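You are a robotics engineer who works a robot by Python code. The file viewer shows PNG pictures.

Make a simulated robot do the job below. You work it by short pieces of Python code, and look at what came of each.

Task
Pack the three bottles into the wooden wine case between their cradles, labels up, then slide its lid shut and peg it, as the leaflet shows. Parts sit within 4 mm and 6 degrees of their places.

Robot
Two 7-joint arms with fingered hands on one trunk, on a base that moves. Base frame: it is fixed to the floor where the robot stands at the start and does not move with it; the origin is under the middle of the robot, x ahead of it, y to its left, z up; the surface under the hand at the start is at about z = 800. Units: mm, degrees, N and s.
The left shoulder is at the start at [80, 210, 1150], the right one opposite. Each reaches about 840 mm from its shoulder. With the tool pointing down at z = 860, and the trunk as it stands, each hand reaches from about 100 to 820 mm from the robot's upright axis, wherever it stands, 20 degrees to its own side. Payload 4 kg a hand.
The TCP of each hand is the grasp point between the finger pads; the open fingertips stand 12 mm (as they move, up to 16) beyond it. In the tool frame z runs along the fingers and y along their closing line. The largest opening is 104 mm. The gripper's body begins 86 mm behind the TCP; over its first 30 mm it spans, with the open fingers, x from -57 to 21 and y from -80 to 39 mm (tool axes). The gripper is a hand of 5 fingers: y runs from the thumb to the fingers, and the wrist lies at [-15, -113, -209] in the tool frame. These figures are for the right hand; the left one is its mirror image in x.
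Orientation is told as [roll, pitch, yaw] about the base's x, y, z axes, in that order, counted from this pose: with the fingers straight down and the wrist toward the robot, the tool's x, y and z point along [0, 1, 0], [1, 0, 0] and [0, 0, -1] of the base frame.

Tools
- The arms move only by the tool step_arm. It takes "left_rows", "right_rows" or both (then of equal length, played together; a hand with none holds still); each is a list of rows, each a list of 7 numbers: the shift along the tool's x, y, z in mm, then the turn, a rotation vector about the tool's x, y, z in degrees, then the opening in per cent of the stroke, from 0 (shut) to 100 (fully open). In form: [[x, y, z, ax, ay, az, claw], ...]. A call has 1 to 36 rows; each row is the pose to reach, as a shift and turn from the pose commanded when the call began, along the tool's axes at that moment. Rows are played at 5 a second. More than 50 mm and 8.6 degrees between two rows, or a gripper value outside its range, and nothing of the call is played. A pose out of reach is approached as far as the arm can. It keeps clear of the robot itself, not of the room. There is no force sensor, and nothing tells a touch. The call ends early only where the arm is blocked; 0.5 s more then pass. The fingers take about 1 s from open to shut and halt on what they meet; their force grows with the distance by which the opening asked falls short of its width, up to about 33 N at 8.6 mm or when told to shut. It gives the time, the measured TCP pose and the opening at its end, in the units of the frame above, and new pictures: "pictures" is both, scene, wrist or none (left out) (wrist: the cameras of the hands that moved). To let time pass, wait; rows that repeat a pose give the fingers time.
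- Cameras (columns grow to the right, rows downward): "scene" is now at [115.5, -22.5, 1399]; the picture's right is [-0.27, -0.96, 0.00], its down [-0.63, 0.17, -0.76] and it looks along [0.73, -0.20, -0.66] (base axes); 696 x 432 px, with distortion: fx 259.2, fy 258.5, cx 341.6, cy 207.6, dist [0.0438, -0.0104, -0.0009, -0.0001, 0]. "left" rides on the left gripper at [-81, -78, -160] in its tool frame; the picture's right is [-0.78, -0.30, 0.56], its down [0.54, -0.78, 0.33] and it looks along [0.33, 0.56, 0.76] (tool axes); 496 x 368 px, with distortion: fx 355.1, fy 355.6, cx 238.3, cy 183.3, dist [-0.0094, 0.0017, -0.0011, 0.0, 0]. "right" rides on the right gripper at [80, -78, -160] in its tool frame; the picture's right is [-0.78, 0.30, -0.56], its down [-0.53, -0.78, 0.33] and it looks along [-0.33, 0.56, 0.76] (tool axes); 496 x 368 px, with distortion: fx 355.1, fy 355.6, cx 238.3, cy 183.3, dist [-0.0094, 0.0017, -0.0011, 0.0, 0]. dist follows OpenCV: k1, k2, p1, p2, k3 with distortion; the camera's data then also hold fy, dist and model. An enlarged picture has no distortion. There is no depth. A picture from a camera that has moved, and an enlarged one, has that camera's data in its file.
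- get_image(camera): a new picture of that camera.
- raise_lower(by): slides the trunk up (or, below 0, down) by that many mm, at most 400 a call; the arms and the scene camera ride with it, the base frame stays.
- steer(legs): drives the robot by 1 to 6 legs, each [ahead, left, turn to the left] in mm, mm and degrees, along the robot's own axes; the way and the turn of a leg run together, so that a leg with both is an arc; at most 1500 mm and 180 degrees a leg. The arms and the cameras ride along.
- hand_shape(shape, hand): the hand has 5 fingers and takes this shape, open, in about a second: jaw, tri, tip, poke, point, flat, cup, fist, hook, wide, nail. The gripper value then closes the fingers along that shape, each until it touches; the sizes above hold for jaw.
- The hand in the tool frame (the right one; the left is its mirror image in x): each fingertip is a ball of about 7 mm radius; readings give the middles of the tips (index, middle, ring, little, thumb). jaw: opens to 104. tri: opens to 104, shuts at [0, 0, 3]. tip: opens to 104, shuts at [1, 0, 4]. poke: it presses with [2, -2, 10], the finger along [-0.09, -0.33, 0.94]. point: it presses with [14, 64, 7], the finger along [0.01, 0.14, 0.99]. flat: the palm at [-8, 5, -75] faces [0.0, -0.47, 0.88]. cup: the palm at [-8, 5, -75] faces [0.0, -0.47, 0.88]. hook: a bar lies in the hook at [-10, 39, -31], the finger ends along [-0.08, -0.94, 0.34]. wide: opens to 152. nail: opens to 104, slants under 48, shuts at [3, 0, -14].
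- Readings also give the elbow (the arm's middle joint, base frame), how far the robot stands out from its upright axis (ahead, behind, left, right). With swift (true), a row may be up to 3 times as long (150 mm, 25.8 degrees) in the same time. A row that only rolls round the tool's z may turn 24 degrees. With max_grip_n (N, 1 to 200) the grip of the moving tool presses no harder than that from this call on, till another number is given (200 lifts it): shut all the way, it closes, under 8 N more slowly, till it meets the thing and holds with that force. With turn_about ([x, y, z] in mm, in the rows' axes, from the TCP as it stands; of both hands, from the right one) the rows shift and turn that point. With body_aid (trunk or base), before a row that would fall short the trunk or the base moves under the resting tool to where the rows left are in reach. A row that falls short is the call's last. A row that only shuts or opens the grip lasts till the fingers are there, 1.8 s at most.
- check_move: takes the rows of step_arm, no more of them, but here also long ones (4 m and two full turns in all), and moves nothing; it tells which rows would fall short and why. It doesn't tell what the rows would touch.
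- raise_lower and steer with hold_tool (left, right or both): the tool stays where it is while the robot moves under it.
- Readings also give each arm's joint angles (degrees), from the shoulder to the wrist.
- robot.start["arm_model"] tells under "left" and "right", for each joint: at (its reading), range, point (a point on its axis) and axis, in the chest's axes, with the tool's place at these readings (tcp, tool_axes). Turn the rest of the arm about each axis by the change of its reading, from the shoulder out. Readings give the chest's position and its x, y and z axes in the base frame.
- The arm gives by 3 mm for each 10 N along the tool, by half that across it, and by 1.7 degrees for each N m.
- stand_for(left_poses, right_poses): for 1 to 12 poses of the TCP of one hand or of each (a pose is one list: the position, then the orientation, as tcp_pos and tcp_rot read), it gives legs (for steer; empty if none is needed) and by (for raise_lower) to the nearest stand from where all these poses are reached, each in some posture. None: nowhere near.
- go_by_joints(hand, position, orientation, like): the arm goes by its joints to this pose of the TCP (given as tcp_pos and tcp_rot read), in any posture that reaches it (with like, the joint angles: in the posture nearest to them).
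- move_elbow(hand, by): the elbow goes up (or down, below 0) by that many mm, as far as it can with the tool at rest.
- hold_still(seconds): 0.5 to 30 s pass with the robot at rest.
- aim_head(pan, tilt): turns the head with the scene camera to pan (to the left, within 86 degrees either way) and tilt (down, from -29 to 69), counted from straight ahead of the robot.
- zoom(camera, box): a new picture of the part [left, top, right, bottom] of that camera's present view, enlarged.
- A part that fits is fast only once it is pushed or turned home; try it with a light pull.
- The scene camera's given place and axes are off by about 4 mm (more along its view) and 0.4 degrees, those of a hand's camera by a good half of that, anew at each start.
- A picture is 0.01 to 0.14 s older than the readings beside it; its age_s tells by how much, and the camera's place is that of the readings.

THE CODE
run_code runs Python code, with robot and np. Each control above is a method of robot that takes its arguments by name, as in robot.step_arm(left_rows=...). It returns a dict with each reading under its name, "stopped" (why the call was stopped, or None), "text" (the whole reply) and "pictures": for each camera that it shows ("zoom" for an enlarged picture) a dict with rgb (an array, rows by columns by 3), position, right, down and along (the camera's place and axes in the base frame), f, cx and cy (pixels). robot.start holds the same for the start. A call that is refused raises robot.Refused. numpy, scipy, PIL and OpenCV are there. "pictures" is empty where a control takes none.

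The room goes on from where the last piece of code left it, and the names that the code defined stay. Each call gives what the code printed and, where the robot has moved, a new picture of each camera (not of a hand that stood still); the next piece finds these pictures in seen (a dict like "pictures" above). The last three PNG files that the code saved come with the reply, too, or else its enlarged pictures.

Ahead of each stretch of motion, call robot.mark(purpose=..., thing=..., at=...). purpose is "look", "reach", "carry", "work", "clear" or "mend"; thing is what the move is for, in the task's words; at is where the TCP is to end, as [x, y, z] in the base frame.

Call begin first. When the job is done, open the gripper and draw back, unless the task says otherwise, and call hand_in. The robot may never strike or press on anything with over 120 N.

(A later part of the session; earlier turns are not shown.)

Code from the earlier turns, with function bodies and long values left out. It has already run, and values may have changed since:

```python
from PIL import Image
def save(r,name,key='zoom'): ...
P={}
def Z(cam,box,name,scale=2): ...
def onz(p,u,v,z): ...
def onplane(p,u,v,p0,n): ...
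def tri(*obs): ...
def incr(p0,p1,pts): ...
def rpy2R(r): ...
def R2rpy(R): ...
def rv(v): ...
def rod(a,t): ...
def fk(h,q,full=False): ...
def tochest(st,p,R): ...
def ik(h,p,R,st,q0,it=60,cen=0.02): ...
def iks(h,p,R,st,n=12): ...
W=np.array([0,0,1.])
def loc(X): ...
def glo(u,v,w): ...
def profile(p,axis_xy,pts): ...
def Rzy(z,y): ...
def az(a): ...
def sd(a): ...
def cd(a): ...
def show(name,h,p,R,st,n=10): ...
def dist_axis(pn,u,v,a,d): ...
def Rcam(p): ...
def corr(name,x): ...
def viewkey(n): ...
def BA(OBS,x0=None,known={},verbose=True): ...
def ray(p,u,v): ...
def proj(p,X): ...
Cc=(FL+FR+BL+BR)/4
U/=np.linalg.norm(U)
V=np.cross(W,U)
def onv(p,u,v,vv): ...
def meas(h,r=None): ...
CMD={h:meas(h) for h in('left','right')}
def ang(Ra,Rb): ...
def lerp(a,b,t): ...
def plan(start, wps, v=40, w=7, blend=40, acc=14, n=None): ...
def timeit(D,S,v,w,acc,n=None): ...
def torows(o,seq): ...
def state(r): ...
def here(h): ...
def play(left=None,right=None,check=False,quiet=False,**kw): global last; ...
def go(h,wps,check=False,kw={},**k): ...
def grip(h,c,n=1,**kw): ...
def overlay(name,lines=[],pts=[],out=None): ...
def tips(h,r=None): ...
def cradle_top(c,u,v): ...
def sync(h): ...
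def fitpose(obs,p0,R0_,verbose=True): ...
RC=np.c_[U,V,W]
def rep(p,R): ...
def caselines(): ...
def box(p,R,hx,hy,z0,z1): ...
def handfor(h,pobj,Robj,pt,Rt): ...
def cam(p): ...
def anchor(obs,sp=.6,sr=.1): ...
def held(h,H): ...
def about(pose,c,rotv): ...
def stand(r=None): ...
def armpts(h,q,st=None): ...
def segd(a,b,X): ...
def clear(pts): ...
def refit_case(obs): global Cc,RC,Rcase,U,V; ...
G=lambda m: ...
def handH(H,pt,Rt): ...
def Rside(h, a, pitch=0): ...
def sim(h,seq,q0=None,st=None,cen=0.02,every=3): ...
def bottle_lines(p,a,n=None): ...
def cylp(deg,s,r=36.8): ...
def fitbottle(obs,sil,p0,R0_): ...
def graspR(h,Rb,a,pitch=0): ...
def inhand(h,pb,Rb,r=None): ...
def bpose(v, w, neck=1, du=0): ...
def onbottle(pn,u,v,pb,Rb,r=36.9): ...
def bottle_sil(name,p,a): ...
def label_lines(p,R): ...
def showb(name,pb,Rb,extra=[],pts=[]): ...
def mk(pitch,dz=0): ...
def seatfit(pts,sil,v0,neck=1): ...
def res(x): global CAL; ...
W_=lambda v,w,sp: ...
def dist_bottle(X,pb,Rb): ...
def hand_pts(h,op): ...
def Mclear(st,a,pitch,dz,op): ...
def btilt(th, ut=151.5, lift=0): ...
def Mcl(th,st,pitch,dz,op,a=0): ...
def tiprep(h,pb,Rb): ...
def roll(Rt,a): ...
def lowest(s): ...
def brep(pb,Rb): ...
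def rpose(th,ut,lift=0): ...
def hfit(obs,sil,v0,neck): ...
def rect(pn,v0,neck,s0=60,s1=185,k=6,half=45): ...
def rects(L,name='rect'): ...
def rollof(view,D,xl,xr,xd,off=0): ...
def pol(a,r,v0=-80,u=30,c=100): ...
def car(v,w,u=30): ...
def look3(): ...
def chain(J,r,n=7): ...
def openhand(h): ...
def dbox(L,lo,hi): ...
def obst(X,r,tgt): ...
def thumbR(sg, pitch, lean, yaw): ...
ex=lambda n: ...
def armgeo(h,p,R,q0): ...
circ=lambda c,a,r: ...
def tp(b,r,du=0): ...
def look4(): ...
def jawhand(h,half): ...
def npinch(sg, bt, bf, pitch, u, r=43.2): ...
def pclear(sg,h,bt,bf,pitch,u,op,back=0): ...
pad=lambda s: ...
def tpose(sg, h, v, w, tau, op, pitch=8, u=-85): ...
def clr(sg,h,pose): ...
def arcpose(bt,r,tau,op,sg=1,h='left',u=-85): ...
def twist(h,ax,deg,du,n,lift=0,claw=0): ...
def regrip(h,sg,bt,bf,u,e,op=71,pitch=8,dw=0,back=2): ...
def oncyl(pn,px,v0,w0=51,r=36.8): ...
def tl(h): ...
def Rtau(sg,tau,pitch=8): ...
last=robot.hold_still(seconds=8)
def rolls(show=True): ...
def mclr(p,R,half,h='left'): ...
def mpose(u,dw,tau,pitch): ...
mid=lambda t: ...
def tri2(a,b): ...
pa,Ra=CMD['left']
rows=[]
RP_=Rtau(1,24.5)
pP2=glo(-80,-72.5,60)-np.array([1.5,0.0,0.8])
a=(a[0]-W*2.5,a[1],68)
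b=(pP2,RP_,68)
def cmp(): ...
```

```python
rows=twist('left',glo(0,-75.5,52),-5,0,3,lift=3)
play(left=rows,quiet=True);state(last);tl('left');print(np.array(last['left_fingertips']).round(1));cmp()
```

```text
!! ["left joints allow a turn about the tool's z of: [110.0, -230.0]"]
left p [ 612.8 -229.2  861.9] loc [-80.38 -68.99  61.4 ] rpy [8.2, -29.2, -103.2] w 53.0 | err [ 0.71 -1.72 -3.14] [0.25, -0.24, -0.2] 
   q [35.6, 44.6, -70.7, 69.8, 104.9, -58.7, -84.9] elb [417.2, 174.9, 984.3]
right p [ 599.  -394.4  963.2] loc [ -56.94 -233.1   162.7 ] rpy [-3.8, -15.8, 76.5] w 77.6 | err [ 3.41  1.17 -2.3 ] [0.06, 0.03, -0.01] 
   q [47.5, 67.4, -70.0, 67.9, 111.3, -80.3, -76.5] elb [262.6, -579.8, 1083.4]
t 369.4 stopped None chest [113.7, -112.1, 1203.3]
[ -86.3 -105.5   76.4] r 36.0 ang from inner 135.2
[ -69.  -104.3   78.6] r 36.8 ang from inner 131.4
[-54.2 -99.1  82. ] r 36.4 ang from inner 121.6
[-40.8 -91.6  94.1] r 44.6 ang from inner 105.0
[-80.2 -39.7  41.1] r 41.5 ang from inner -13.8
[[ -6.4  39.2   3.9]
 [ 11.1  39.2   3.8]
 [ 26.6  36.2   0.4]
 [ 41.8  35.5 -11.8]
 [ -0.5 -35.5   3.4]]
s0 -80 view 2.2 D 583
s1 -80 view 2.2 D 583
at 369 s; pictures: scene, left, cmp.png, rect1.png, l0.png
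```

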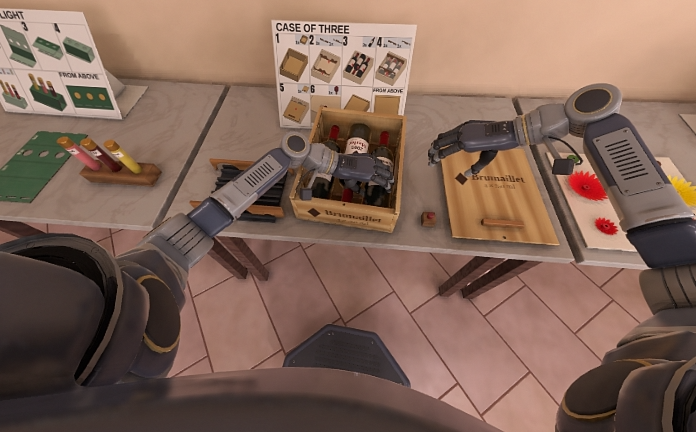

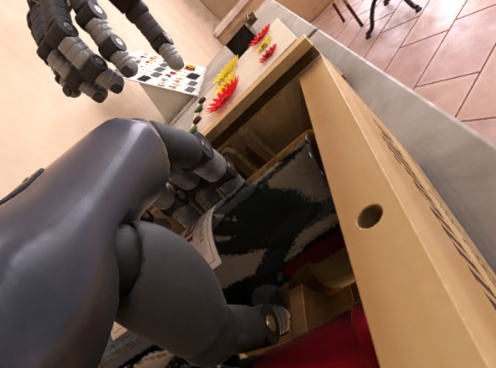

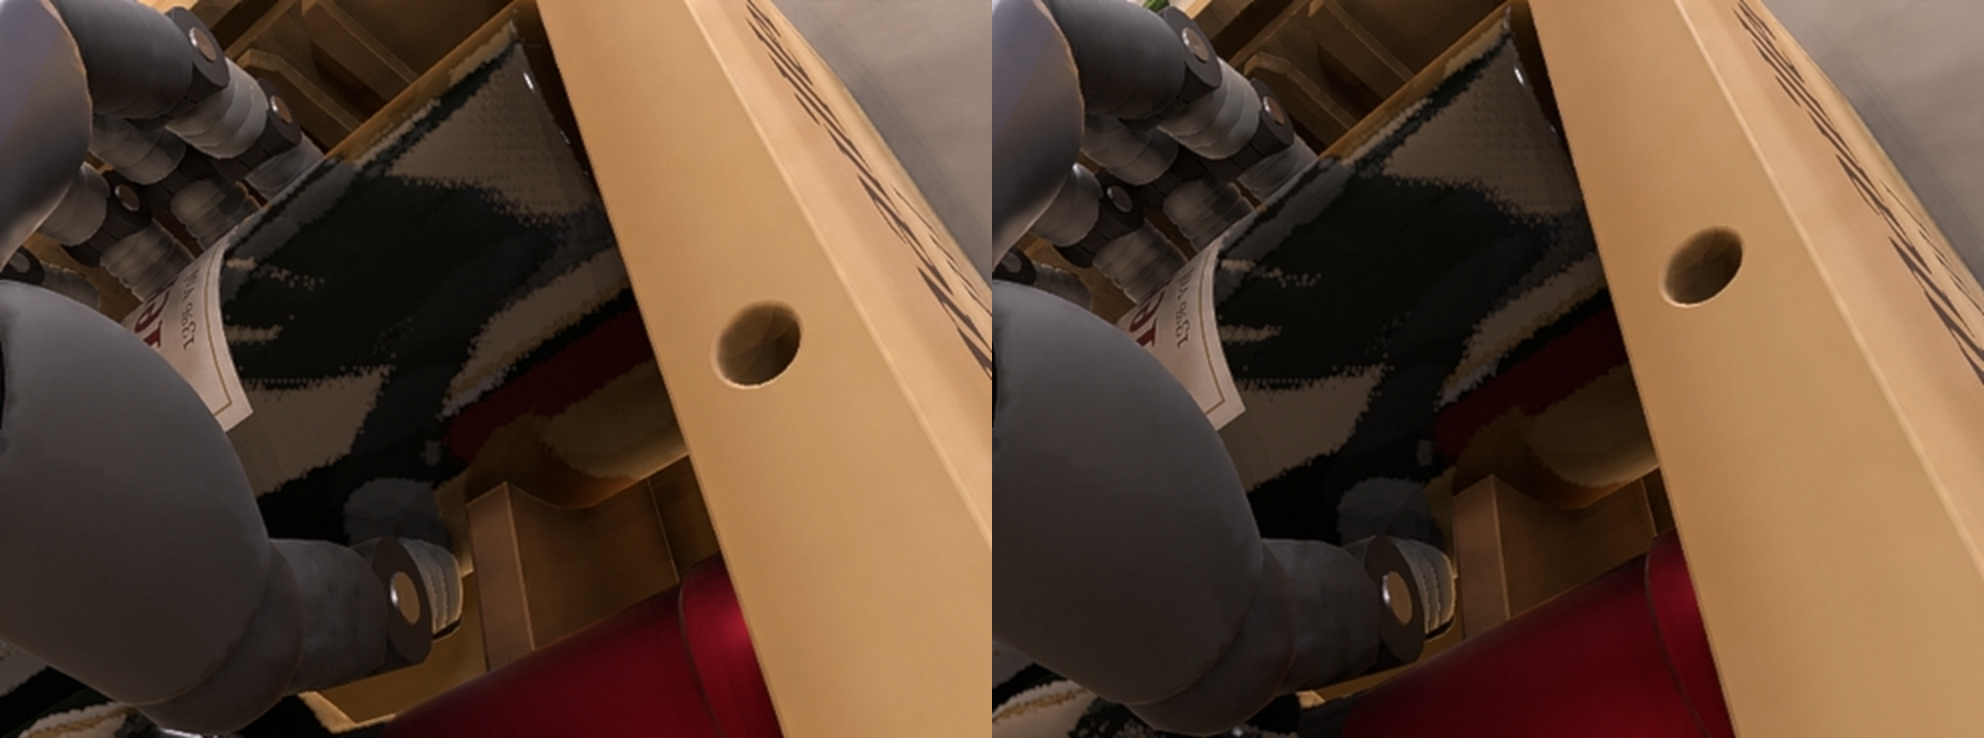

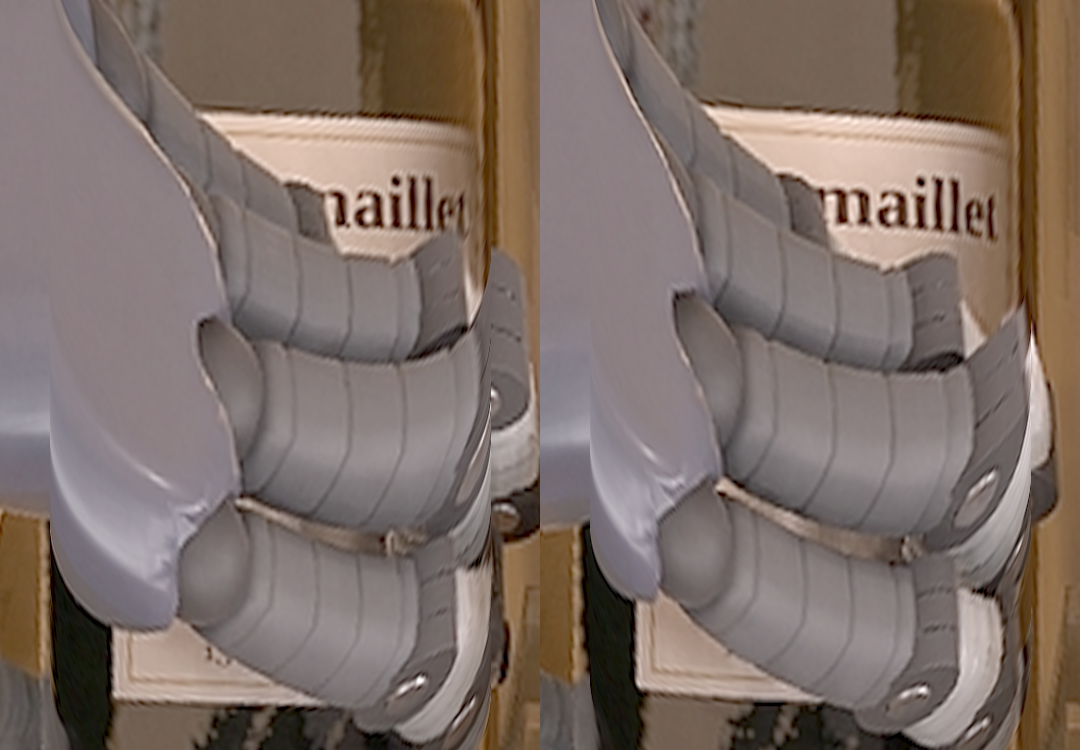

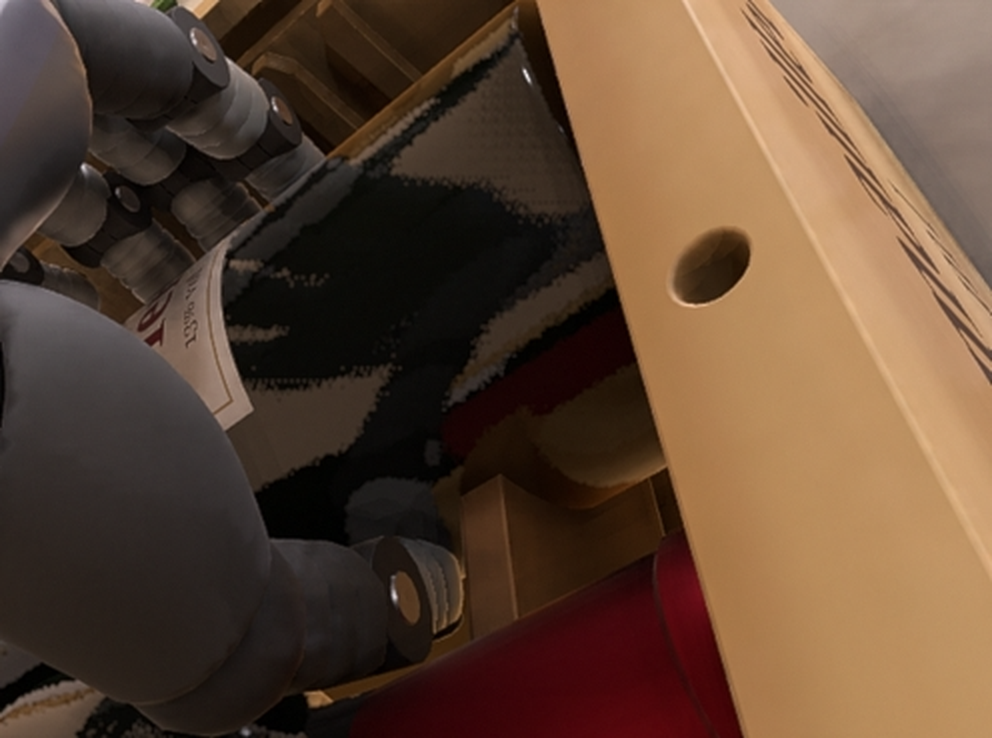

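```python
pm,Rm=meas('left')
def fullclr(p,R):
    X,r,idx=jawhand('left',37.3);X=(X+np.array([0,1.8,0])*(idx<5)[:,None])@R.T+p;L=(X-Cc)@RC;o=obst(X,r,None)
    dM=dist_bottle(X,*bpose(0,51,-1))-r
    return dict(M=[round(float(dM[idx==i].min()),1) for i in(0,5,6)],L=round(o['L']),front=round(o['front']),side=round(o['side']))
for d,lf in((0,0),(4,1),(7,1),(7,3),(11,1),(11,3),(11,5),(13,5)):
    p,R=about((pm,Rm),glo(0,-77.5,51),-U*d);print(d,lf,fullclr(p+W*lf,R))
Z('left',[240,270,400,368],'l2')
```

```text
0 0 {'M': [1.6, 33.4, 91.5], 'L': 35, 'front': 33, 'side': 9}
4 1 {'M': [-0.5, 29.3, 88.1], 'L': 26, 'front': 24, 'side': 12}
7 1 {'M': [-2.9, 25.6, 85.3], 'L': 18, 'front': 16, 'side': 2}
7 3 {'M': [-1.6, 27.4, 86.6], 'L': 20, 'front': 18, 'side': 4}
11 1 {'M': [-6.5, 20.6, 81.8], 'L': 7, 'front': 5, 'side': -12}
11 3 {'M': [-5.1, 22.5, 83.0], 'L': 9, 'front': 7, 'side': -10}
11 5 {'M': [-3.7, 24.3, 84.2], 'L': 11, 'front': 9, 'side': -8}
13 5 {'M': [-5.5, 21.8, 82.4], 'L': 5, 'front': 4, 'side': -15}
at 369 s; pictures: l2.png
```

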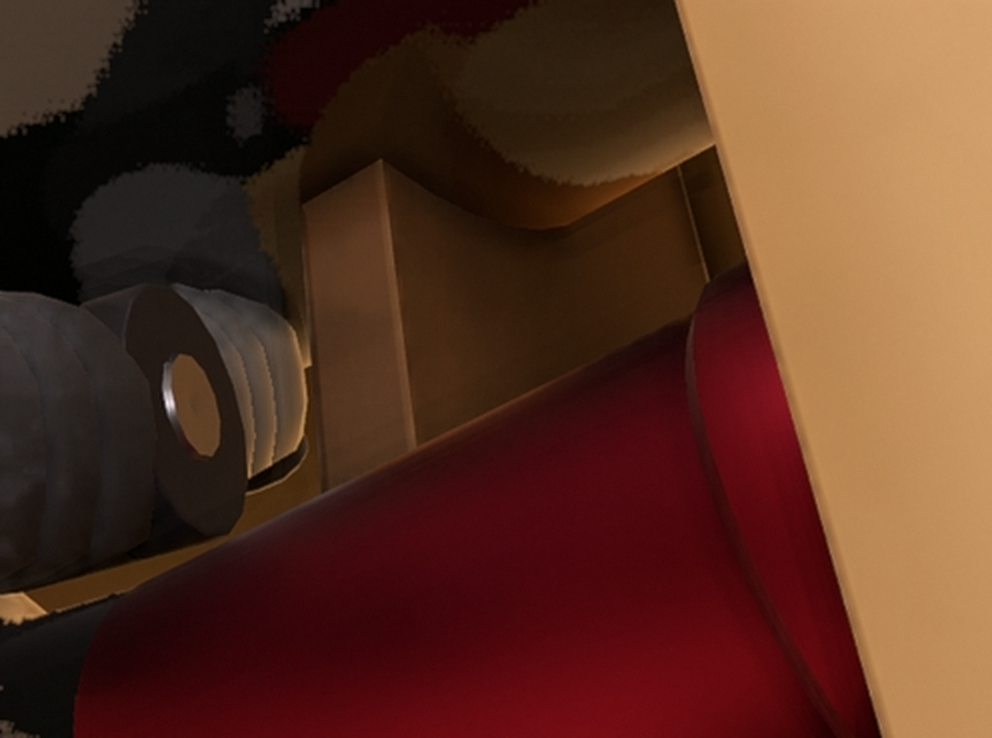

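```python
rows=twist('left',glo(0,-76,54),-6,0.5,4,lift=1.5)
play(left=rows,quiet=True);state(last);tl('left');print(np.array(last['left_fingertips']).round(1));cmp()
```

```text
!! ["left joints allow a turn about the tool's z of: [110.0, -230.0]"]
left p [ 611.5 -229.   863.2] loc [-81.69 -69.08  62.7 ] rpy [7.8, -34.5, -102.9] w 50.1 | err [-1.31 -2.43 -2.39] [1.01, -0.06, -0.11] 
   q [35.4, 41.8, -67.6, 66.9, 109.3, -61.1, -90.5] elb [406.9, 166.5, 975.0]
right p [ 598.8 -394.7  963. ] loc [ -57.07 -233.44  162.5 ] rpy [-3.8, -15.8, 76.5] w 77.6 | err [ 3.21  0.87 -2.5 ] [0.06, 0.03, -0.01] 
   q [47.4, 67.4, -70.0, 67.8, 111.3, -80.3, -76.5] elb [260.7, -578.6, 1082.8]
t 370.4 stopped None chest [113.7, -112.9, 1203.8]
[ -87.2 -103.9   80.8] r 38.3 ang from inner 128.7
[ -70.8 -101.5   82. ] r 37.8 ang from inner 124.7
[-55.3 -97.4  85.1] r 38.3 ang from inner 117.0
[-41.9 -88.5  97.1] r 46.9 ang from inner 100.4
[-81.7 -41.8  39.8] r 39.8 ang from inner -16.4
[[ -6.1  39.    4. ]
 [ 10.5  37.7   3.9]
 [ 26.5  36.    1.2]
 [ 41.8  35.5 -11.8]
 [ -0.5 -35.5   3.4]]
s0 -80 view 2.2 D 583
s1 -80 view 2.2 D 583
at 370 s; pictures: scene, left, cmp.png, rect1.png, l0.png
```

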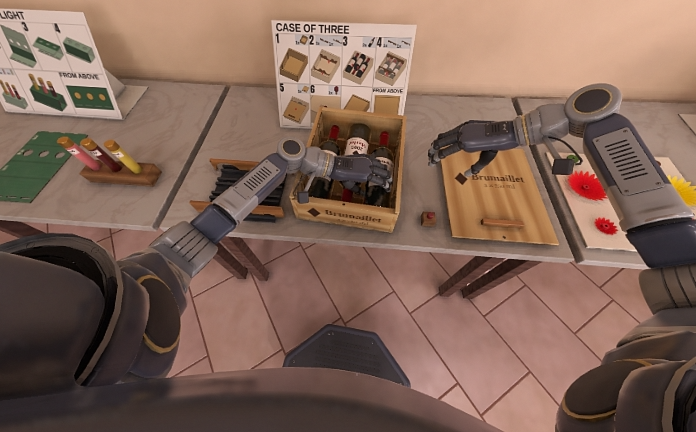

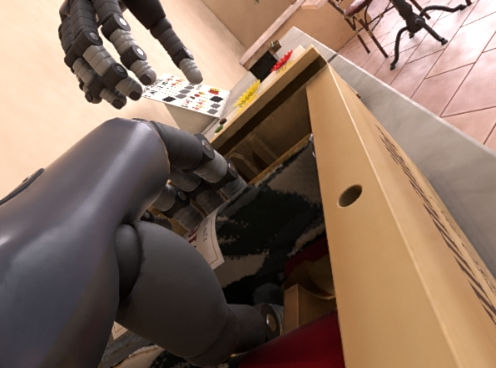

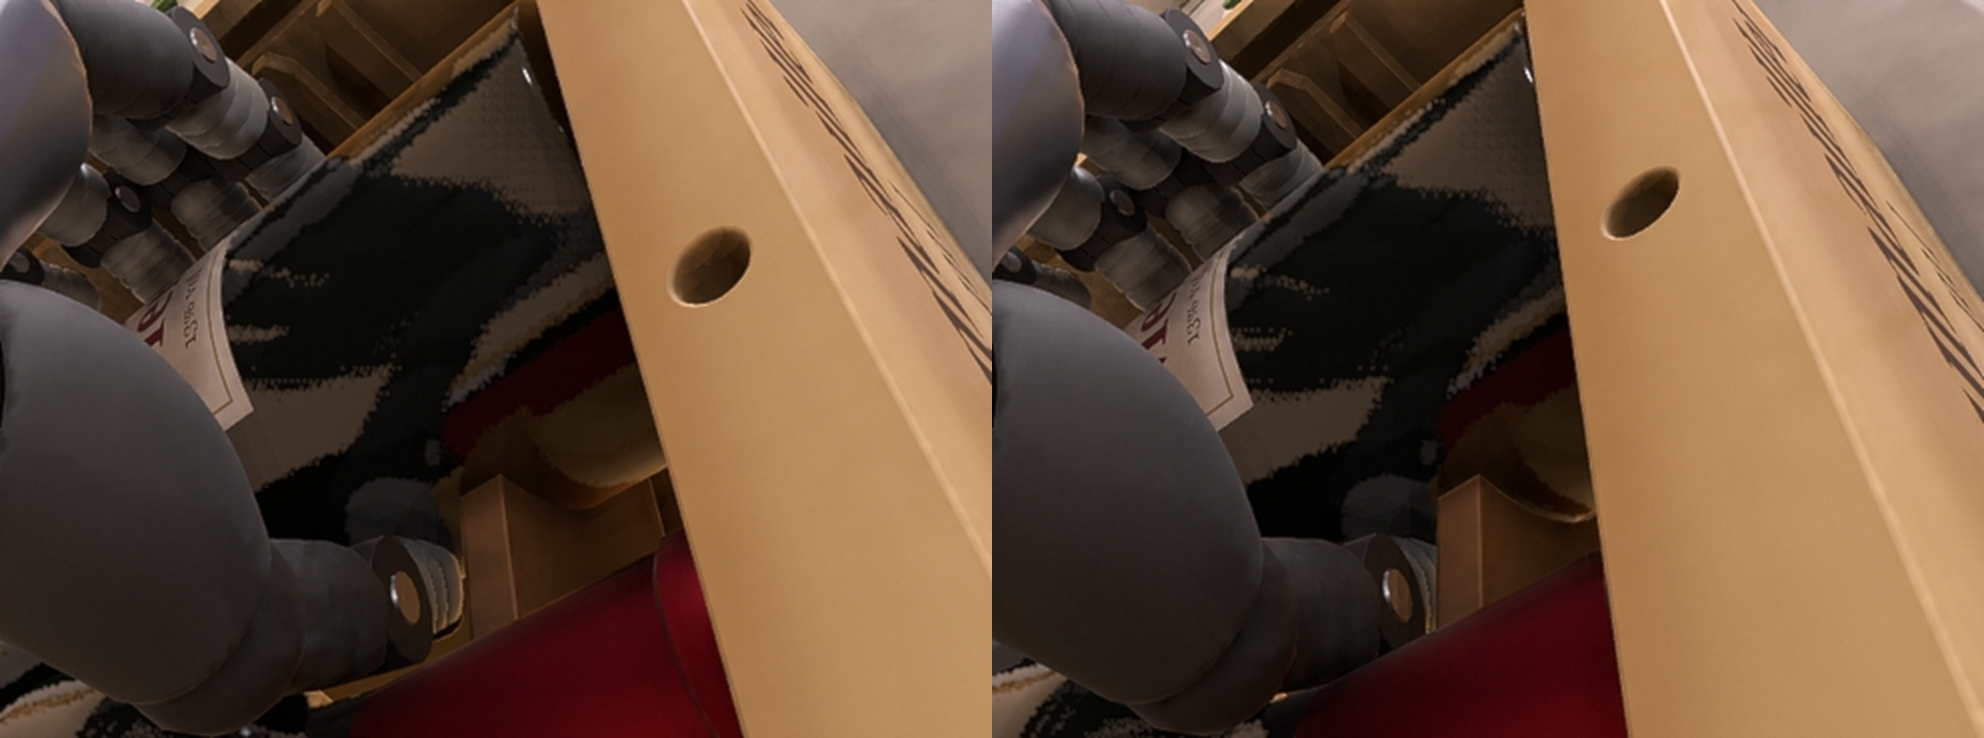

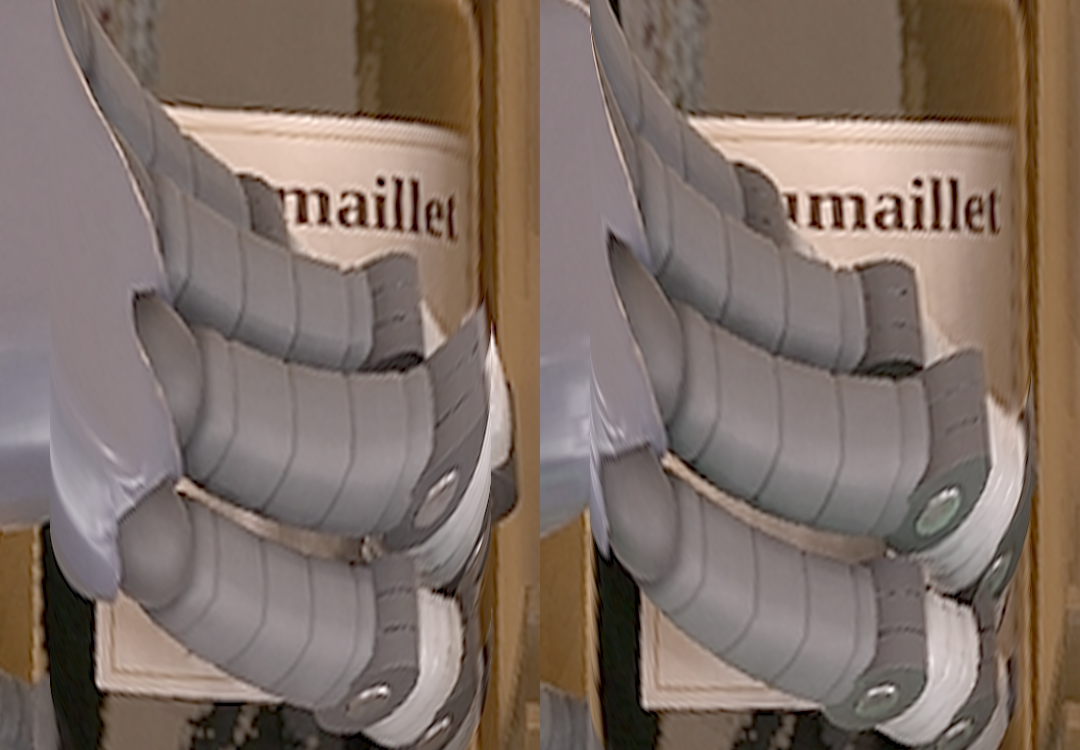

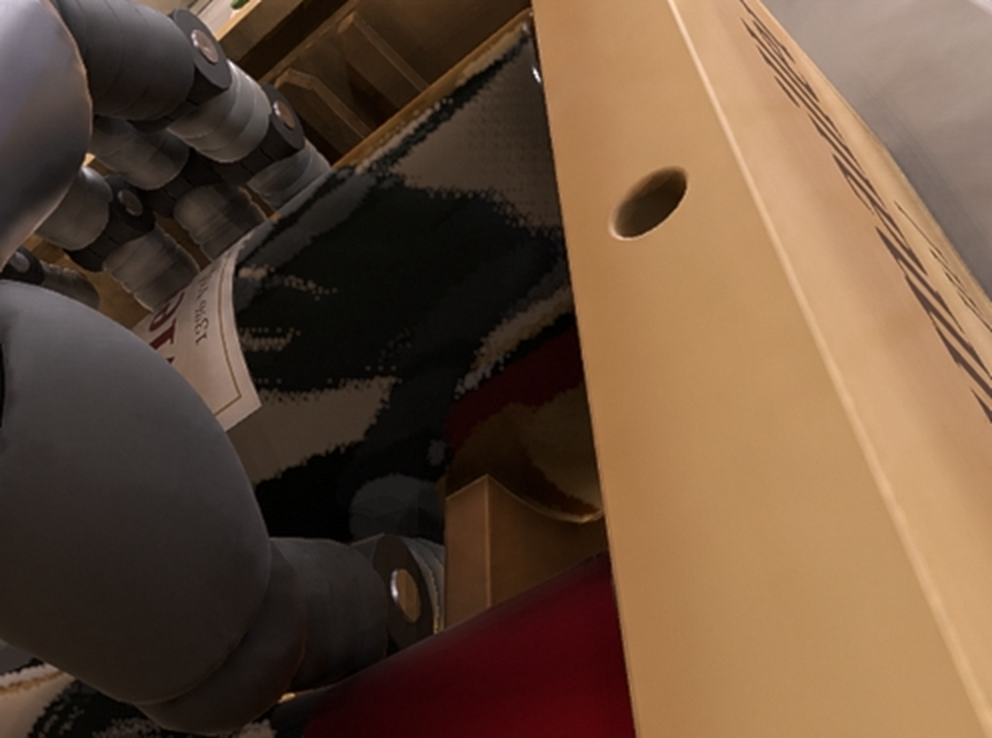

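```python
pa,Ra=about(CMD['left'],glo(0,-77,53),U*1.2);pa=pa-W*2-V*1.5
RP_=Rtau(1,21.8);pP2=glo(-79.5,-71.8,61.8)-np.array([0.8,0.2,1.0])
a=(pa,Ra,69);b=(pP2,RP_,70)
rows=[(pa,Ra,0),a,a]
for t in(.2,.5,.8,1):
    q=lerp(a,b,t);rows.append((q[0]+W*2*np.sin(np.pi*t),q[1],70))
play(left=rows,quiet=True);state(last);tl('left');print(np.array(last['left_fingertips']).round(1));cmp()
```

```text
!! ["left joints allow a turn about the tool's z of: [120.0, -220.0]"]
left p [ 612.4 -231.6  864. ] loc [-80.24 -71.42  63.5 ] rpy [8.0, -22.5, -102.5] w 73.3 | err [0.17 0.74 2.7 ] [-0.68, 0.15, 0.4] 
   q [34.1, 48.8, -74.1, 72.2, 99.7, -56.1, -76.4] elb [435.3, 175.9, 1001.7]
right p [ 596.9 -394.6  963.5] loc [ -58.94 -233.76  163.  ] rpy [-3.9, -15.8, 76.5] w 77.6 | err [ 1.31  0.97 -2.  ] [0.04, -0.06, -0.04] 
   q [47.4, 67.3, -70.1, 67.7, 111.3, -80.3, -76.6] elb [261.5, -582.8, 1081.6]
t 373.3 stopped None chest [112.8, -111.1, 1204.7]
[ -85.2 -112.2   75. ] r 40.1 ang from inner 143.3
[ -68.6 -110.1   77.1] r 39.8 ang from inner 139.0
[ -53.  -110.8   83. ] r 44.4 ang from inner 133.9
[ -40.7 -104.3   96.8] r 51.8 ang from inner 118.0
[-79.7 -32.   43.6] r 48.5 ang from inner -8.8
[[ -5.9  42.    4.2]
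 [ 10.9  41.    3.8]
 [ 27.1  44.    0.9]
 [ 41.4  43.4 -12.4]
 [  0.3 -44.    3.4]]
s0 -80 view 2.2 D 583
s1 -80 view 2.3 D 583
at 373 s; pictures: scene, left, cmp.png, rect1.png, l0.png
```

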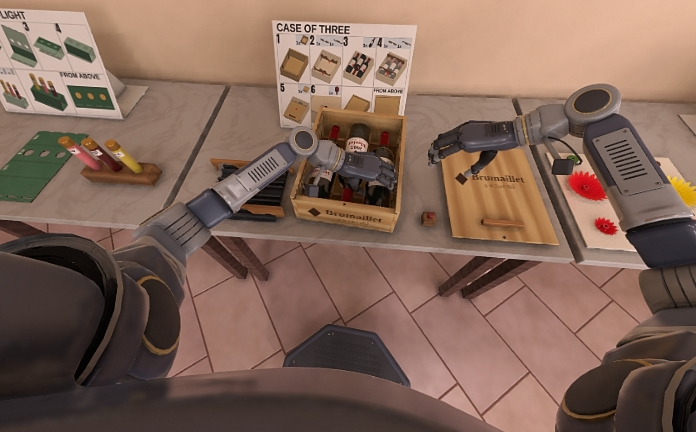

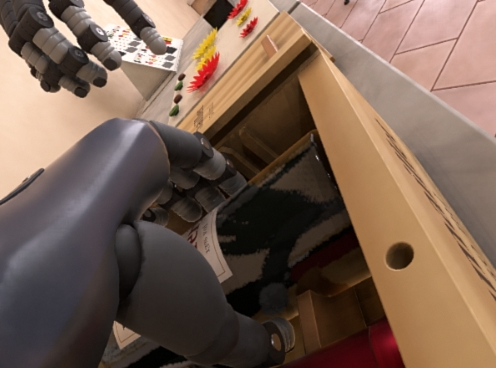

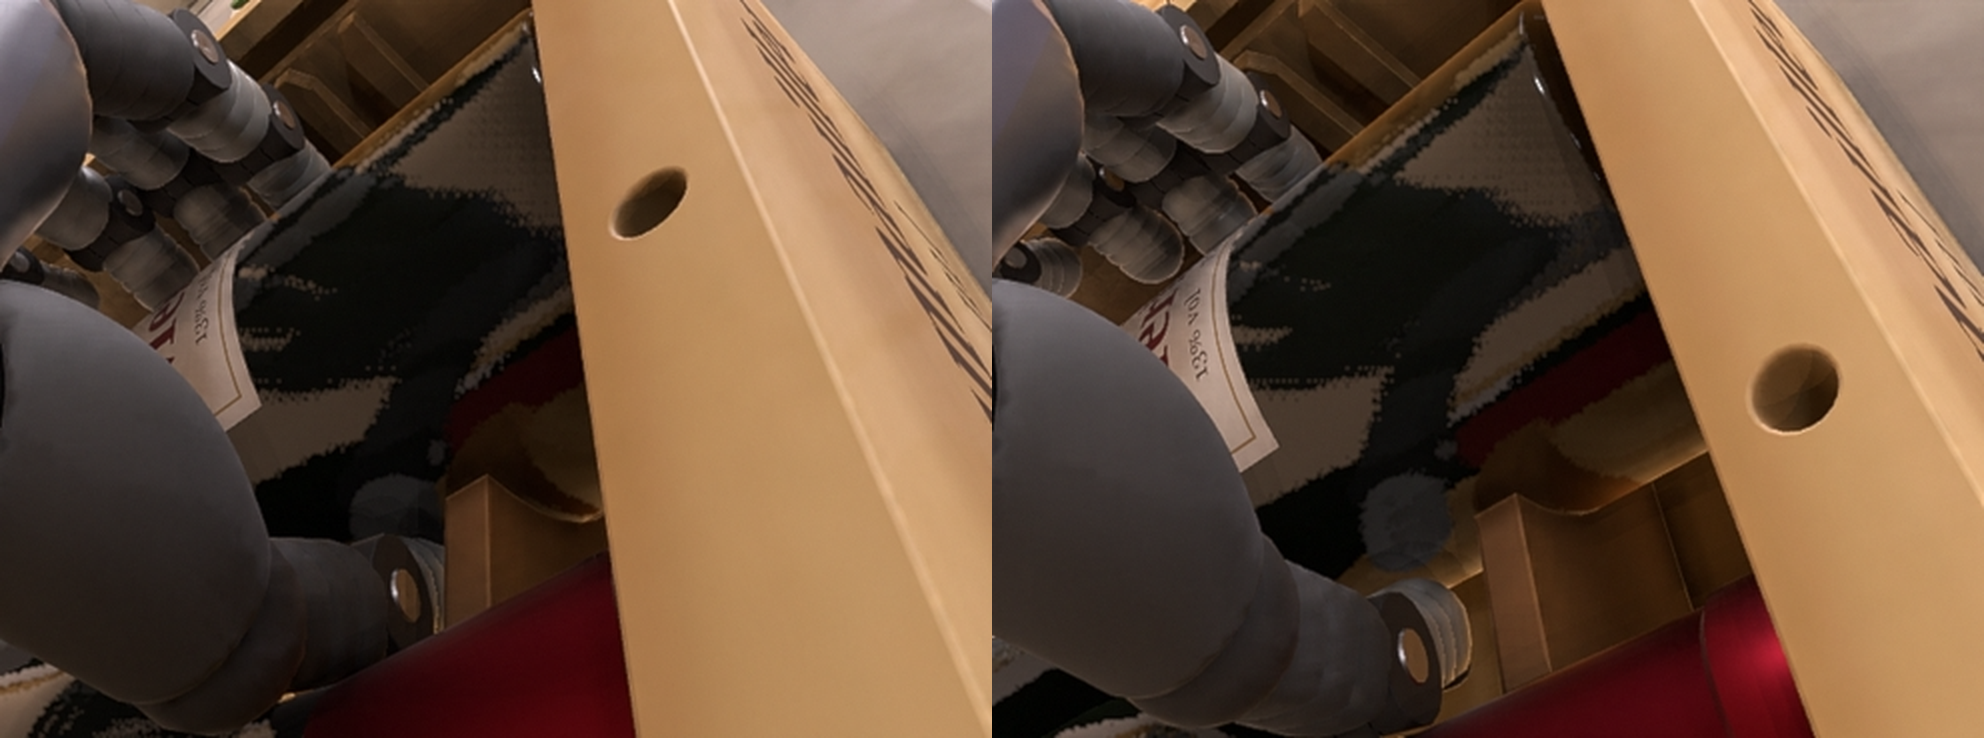

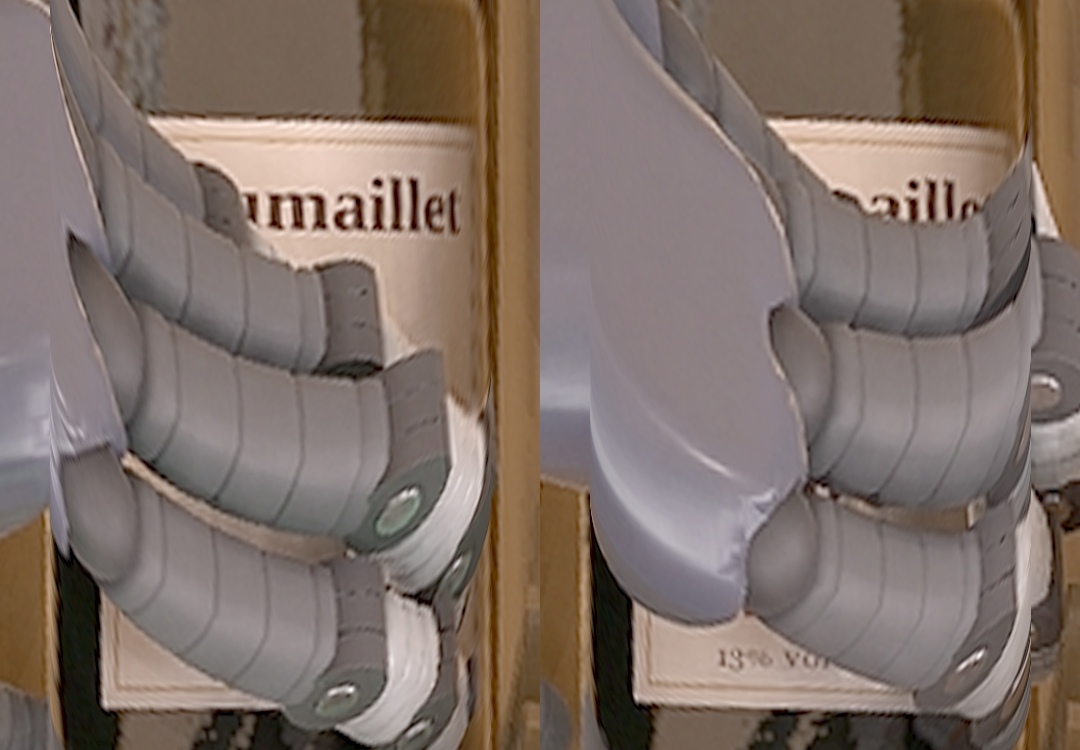

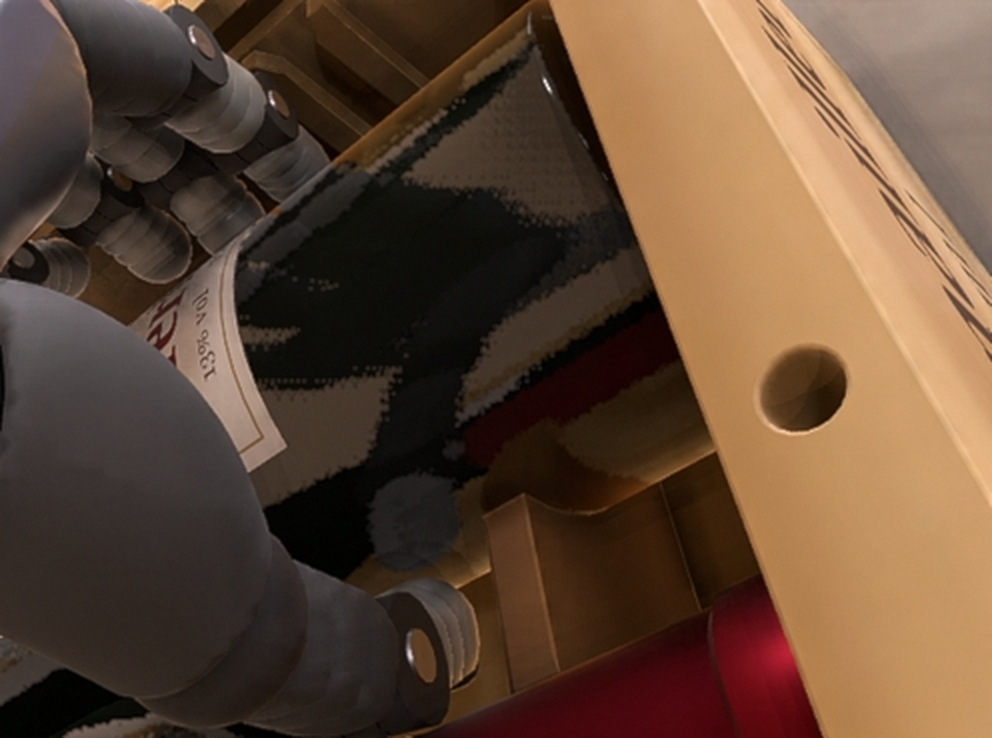

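```python
rows=[(pP2,RP_,0)]*4+[(pP2+V*1.2+W*.5,RP_,0),(pP2+V*2.5+W*2,RP_,0)]
play(left=rows,quiet=True);state(last);tl('left');print(np.array(last['left_fingertips']).round(1));cmp()
rows=twist('left',glo(0,-76.5,51),-5,1,3,lift=3.5);rows=[(p+V*(i+1)/3,R,c) for i,(p,R,c) in enumerate(rows)]
play(left=rows,quiet=True);state(last);tl('left');print(np.array(last['left_fingertips']).round(1));cmp()
```

```text
!! ["left joints allow a turn about the tool's z of: [120.0, -220.0]"]
left p [ 614.3 -229.   863.9] loc [-78.97 -68.46  63.4 ] rpy [8.1, -22.2, -103.1] w 54.5 | err [1.51 0.9  0.6 ] [-0.41, -0.0, -0.16] 
   q [34.2, 49.2, -74.1, 72.1, 99.6, -56.7, -76.6] elb [437.6, 176.7, 1001.9]
right p [ 597.3 -395.1  963.3] loc [ -58.44 -234.16  162.8 ] rpy [-3.7, -15.9, 76.4] w 77.6 | err [ 1.71  0.47 -2.2 ] [0.18, 0.1, -0.08] 
   q [47.4, 67.3, -70.0, 67.8, 111.3, -80.3, -76.6] elb [263.6, -579.4, 1078.9]
t 375.6 stopped None chest [112.8, -112.3, 1203.9]
[ -85.1 -109.2   75. ] r 37.8 ang from inner 140.6
[ -67.8 -107.3   76.8] r 37.6 ang from inner 136.6
[ -52.1 -102.    81.1] r 37.3 ang from inner 126.2
[-39.4 -96.8  93.3] r 45.5 ang from inner 111.6
[-78.1 -37.3  47. ] r 42.8 ang from inner -5.3
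[[ -6.6  42.1   3.8]
 [ 10.9  41.    3.8]
 [ 27.2  37.7   0.1]
 [ 41.7  37.4 -11.3]
 [  0.3 -35.    3.5]]
s0 -80 view 2.3 D 583
s1 -80 view 2.3 D 583
!! ["left joints allow a turn about the tool's z of: [110.0, -220.0]"]
left p [ 613.8 -226.7  864.5] loc [-79.97 -66.33  64.  ] rpy [8.1, -26.5, -103.2] w 52.7 | err [-0.41  1.47 -1.66] [0.27, -0.15, -0.25] 
   q [34.9, 46.5, -71.5, 70.2, 103.2, -58.3, -82.0] elb [424.4, 176.2, 991.6]
right p [ 597.3 -394.8  963.5] loc [ -58.51 -233.87  163.  ] rpy [-3.8, -15.9, 76.3] w 77.6 | err [ 1.71  0.77 -2.  ] [0.16, 0.01, -0.21] 
   q [47.5, 67.3, -70.0, 67.9, 111.3, -80.3, -76.5] elb [263.6, -579.4, 1078.9]
t 376.4 stopped None chest [113.0, -112.2, 1204.0]
[ -85.8 -105.2   77. ] r 36.2 ang from inner 134.1
[ -68.7 -103.4   79.3] r 36.8 ang from inner 129.6
[-53.7 -97.9  83.8] r 37.4 ang from inner 118.7
[-40.4 -92.4  96. ] r 46.6 ang from inner 105.4
[-79.6 -36.7  46.2] r 43.6 ang from inner -6.3
[[ -6.4  40.6   4.9]
 [ 10.9  40.    4.4]
 [ 26.7  37.    0.1]
 [ 41.7  37.4 -11.3]
 [ -0.2 -34.5   2.7]]
s0 -80 view 2.3 D 583
s1 -80 view 2.3 D 583
at 376 s; pictures: scene, left, cmp.png, rect1.png, l0.png
```

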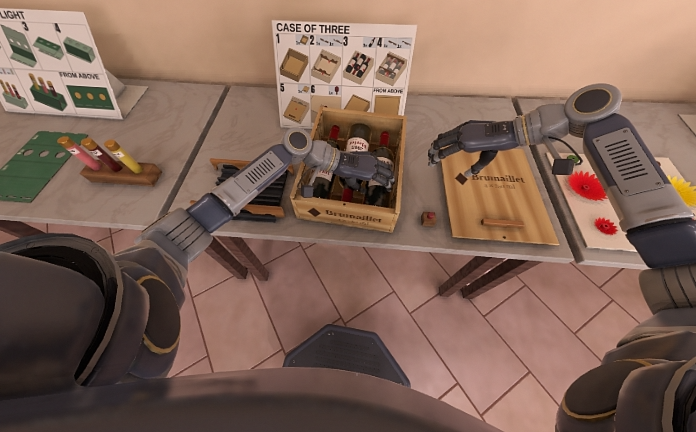

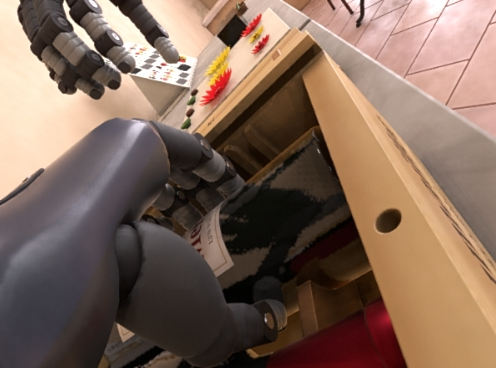

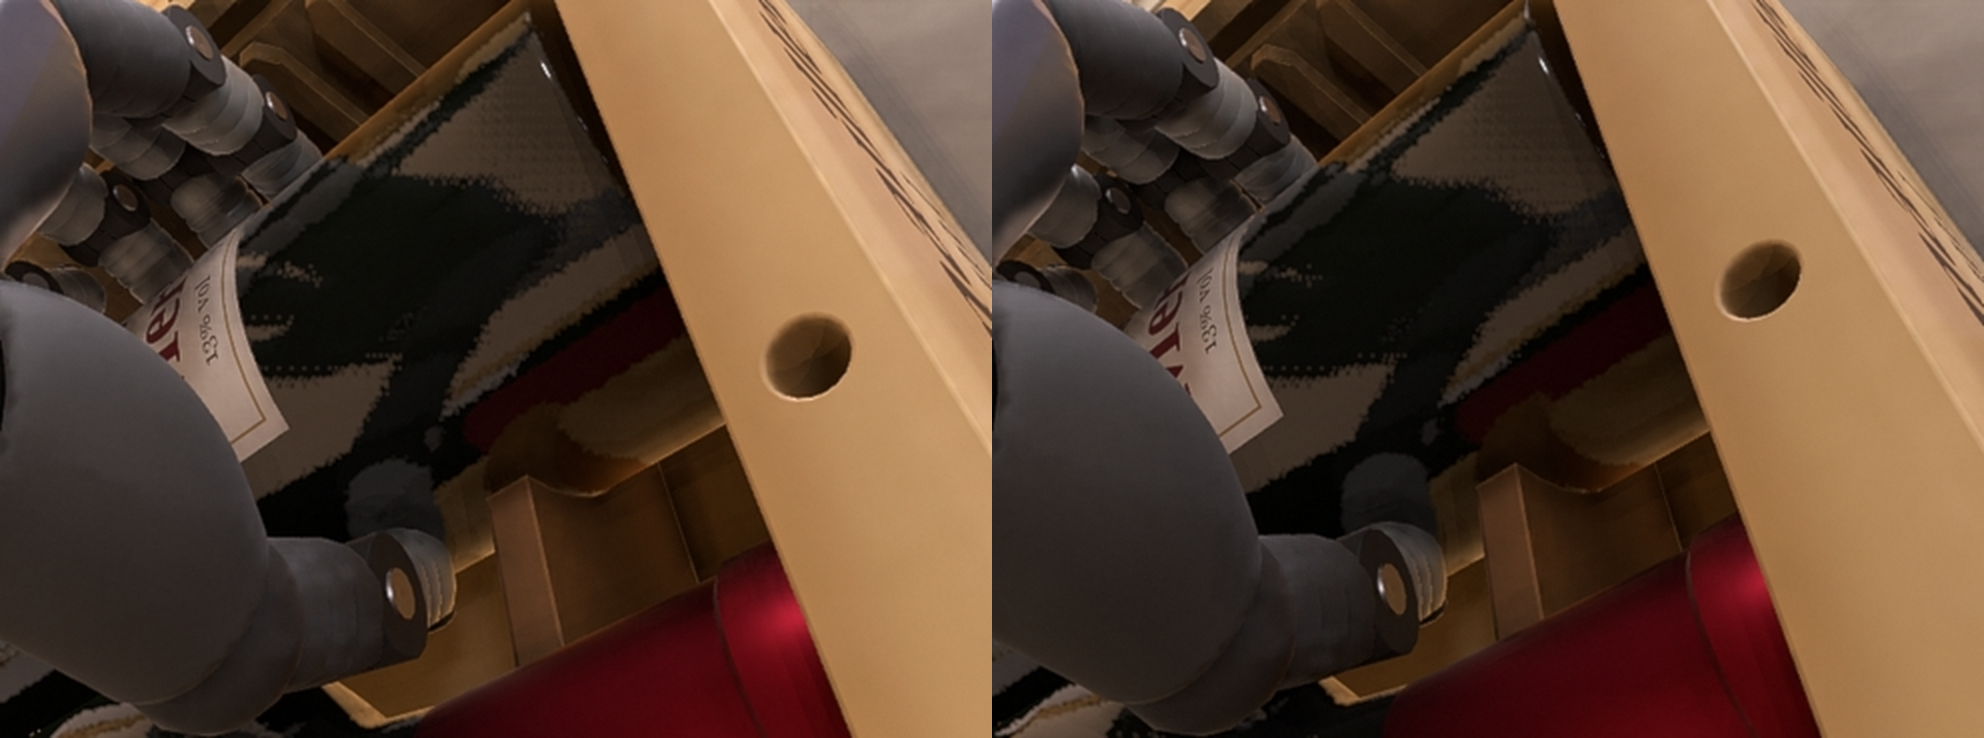

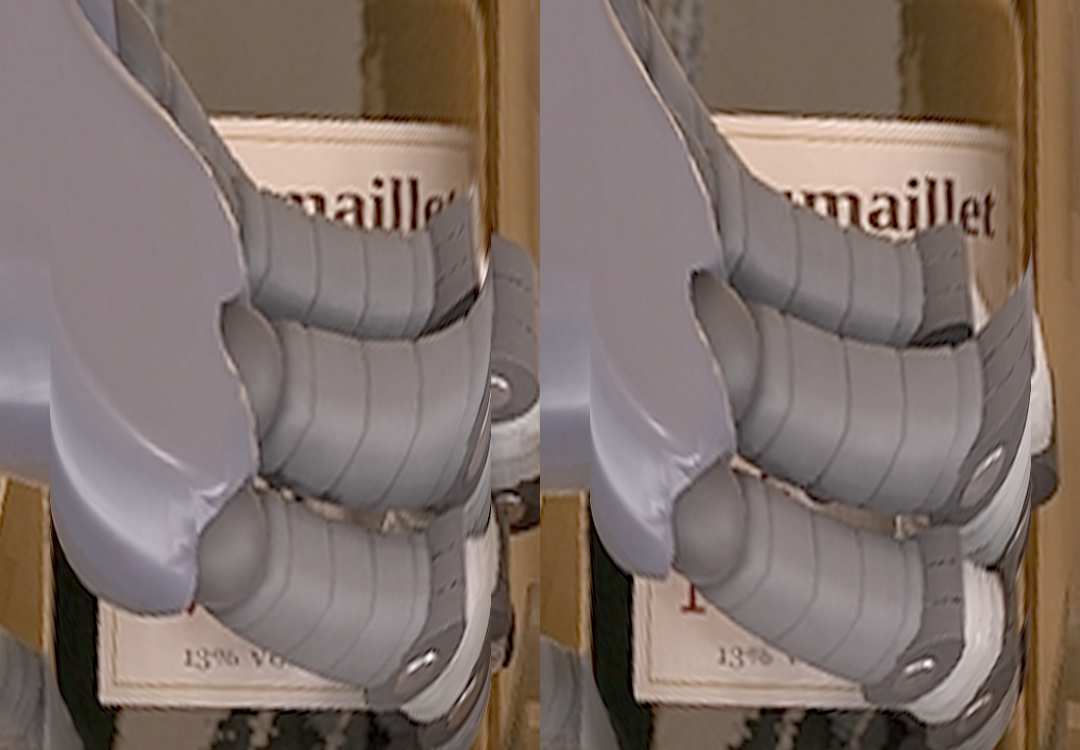

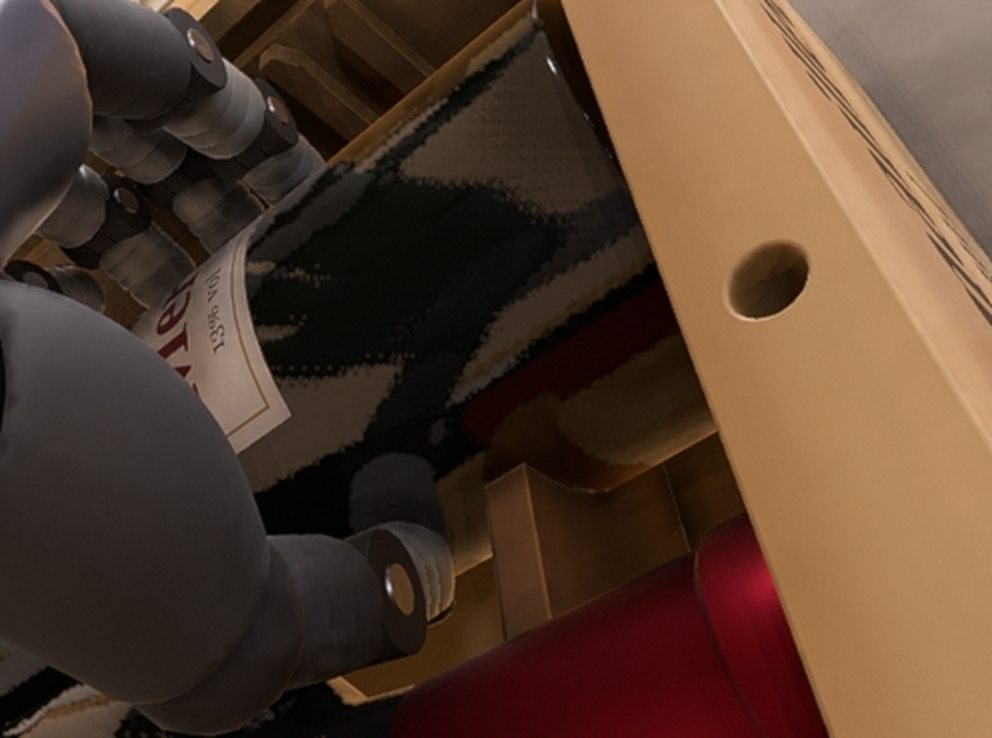

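```python
RP_=Rtau(1,25.3);pP2=glo(-80.5,-73.3,59.6)-np.array([0.5,0.3,1.2])
a=here('left');a=(a[0]-W*3-V*1.5,a[1],68);b=(pP2,RP_,69)
play(left=[a,a,lerp(a,b,.4),lerp(a,b,.8),b,b]+[(pP2,RP_,0)]*4,quiet=True);state(last);tl('left');print(np.array(last['left_fingertips']).round(1))
Z('scene',[310,140,410,230],'s0');Z('left',[180,130,420,368],'l0')
play(left=[(pP2+V*1.5,RP_,0),(pP2+V*3+W*1,RP_,0),(pP2+V*4.2+W*3,RP_,0),(pP2+V*4.8+W*5.5,RP_,0)],quiet=True);state(last);tl('left');print(np.array(last['left_fingertips']).round(1));cmp()
```

```text
!! ["left joints allow a turn about the tool's z of: [120.0, -230.0]"]
left p [ 613.4 -232.6  860.1] loc [-79.04 -72.17  59.6 ] rpy [8.1, -25.4, -102.8] w 55.2 | err [2.18 1.08 1.2 ] [-0.12, -0.07, 0.15] 
   q [33.9, 46.6, -72.0, 70.2, 101.9, -57.2, -80.8] elb [423.4, 170.7, 994.3]
right p [ 597.3 -394.4  963.6] loc [ -58.6  -233.48  163.1 ] rpy [-3.8, -15.8, 76.3] w 77.6 | err [ 1.71  1.17 -1.9 ] [0.06, 0.03, -0.21] 
   q [47.5, 67.3, -70.0, 67.8, 111.3, -80.3, -76.6] elb [263.6, -579.4, 1078.9]
t 379.1 stopped None chest [112.9, -111.4, 1204.2]
[ -84.6 -111.3   71.8] r 37.6 ang from inner 146.4
[ -66.7 -110.4   74.6] r 38.5 ang from inner 142.2
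[ -51.4 -104.9   79.3] r 37.7 ang from inner 131.4
[-38.6 -96.8  91. ] r 43.4 ang from inner 112.8
[-79.2 -40.5  40.5] r 40.9 ang from inner -14.9
[[ -6.4  40.6   4.9]
 [ 11.7  41.    4.6]
 [ 27.8  38.1   0.2]
 [ 42.5  35.8 -11.9]
 [ -0.6 -36.8   3.6]]
!! ["left joints allow a turn about the tool's z of: [120.0, -220.0]"]
left p [ 612.  -231.8  860.9] loc [-80.58 -71.7   60.4 ] rpy [7.8, -25.2, -103.0] w 54.6 | err [-0.29 -2.8  -3.5 ] [0.14, 0.15, -0.18] 
   q [34.4, 46.6, -72.1, 70.9, 101.4, -57.6, -80.2] elb [427.5, 175.2, 994.0]
right p [ 596.8 -396.8  961.5] loc [ -58.55 -235.93  161.  ] rpy [-3.8, -15.9, 76.5] w 77.6 | err [ 1.21 -1.23 -4.  ] [0.16, 0.01, -0.01] 
   q [47.5, 67.3, -70.0, 68.0, 111.3, -80.3, -76.5] elb [260.9, -582.8, 1081.4]
t 380.1 stopped None chest [114.6, -112.8, 1203.4]
[ -85.5 -111.5   74. ] r 39.0 ang from inner 143.8
[ -68.4 -110.1   75.2] r 38.6 ang from inner 141.2
[ -53.5 -104.2   80.2] r 37.9 ang from inner 129.6
[-40.1 -96.7  91.5] r 43.8 ang from inner 112.4
[-80.6 -40.   41.4] r 41.2 ang from inner -13.4
[[ -5.4  41.8   3.9]
 [ 11.7  41.    4.6]
 [ 27.4  37.8  -0.4]
 [ 42.5  35.8 -11.9]
 [ -0.6 -36.8   3.6]]
s0 -80 view 2.4 D 583
s1 -80 view 2.2 D 583
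at 380 s; pictures: scene, left, cmp.png, rect1.png, l0.png
```

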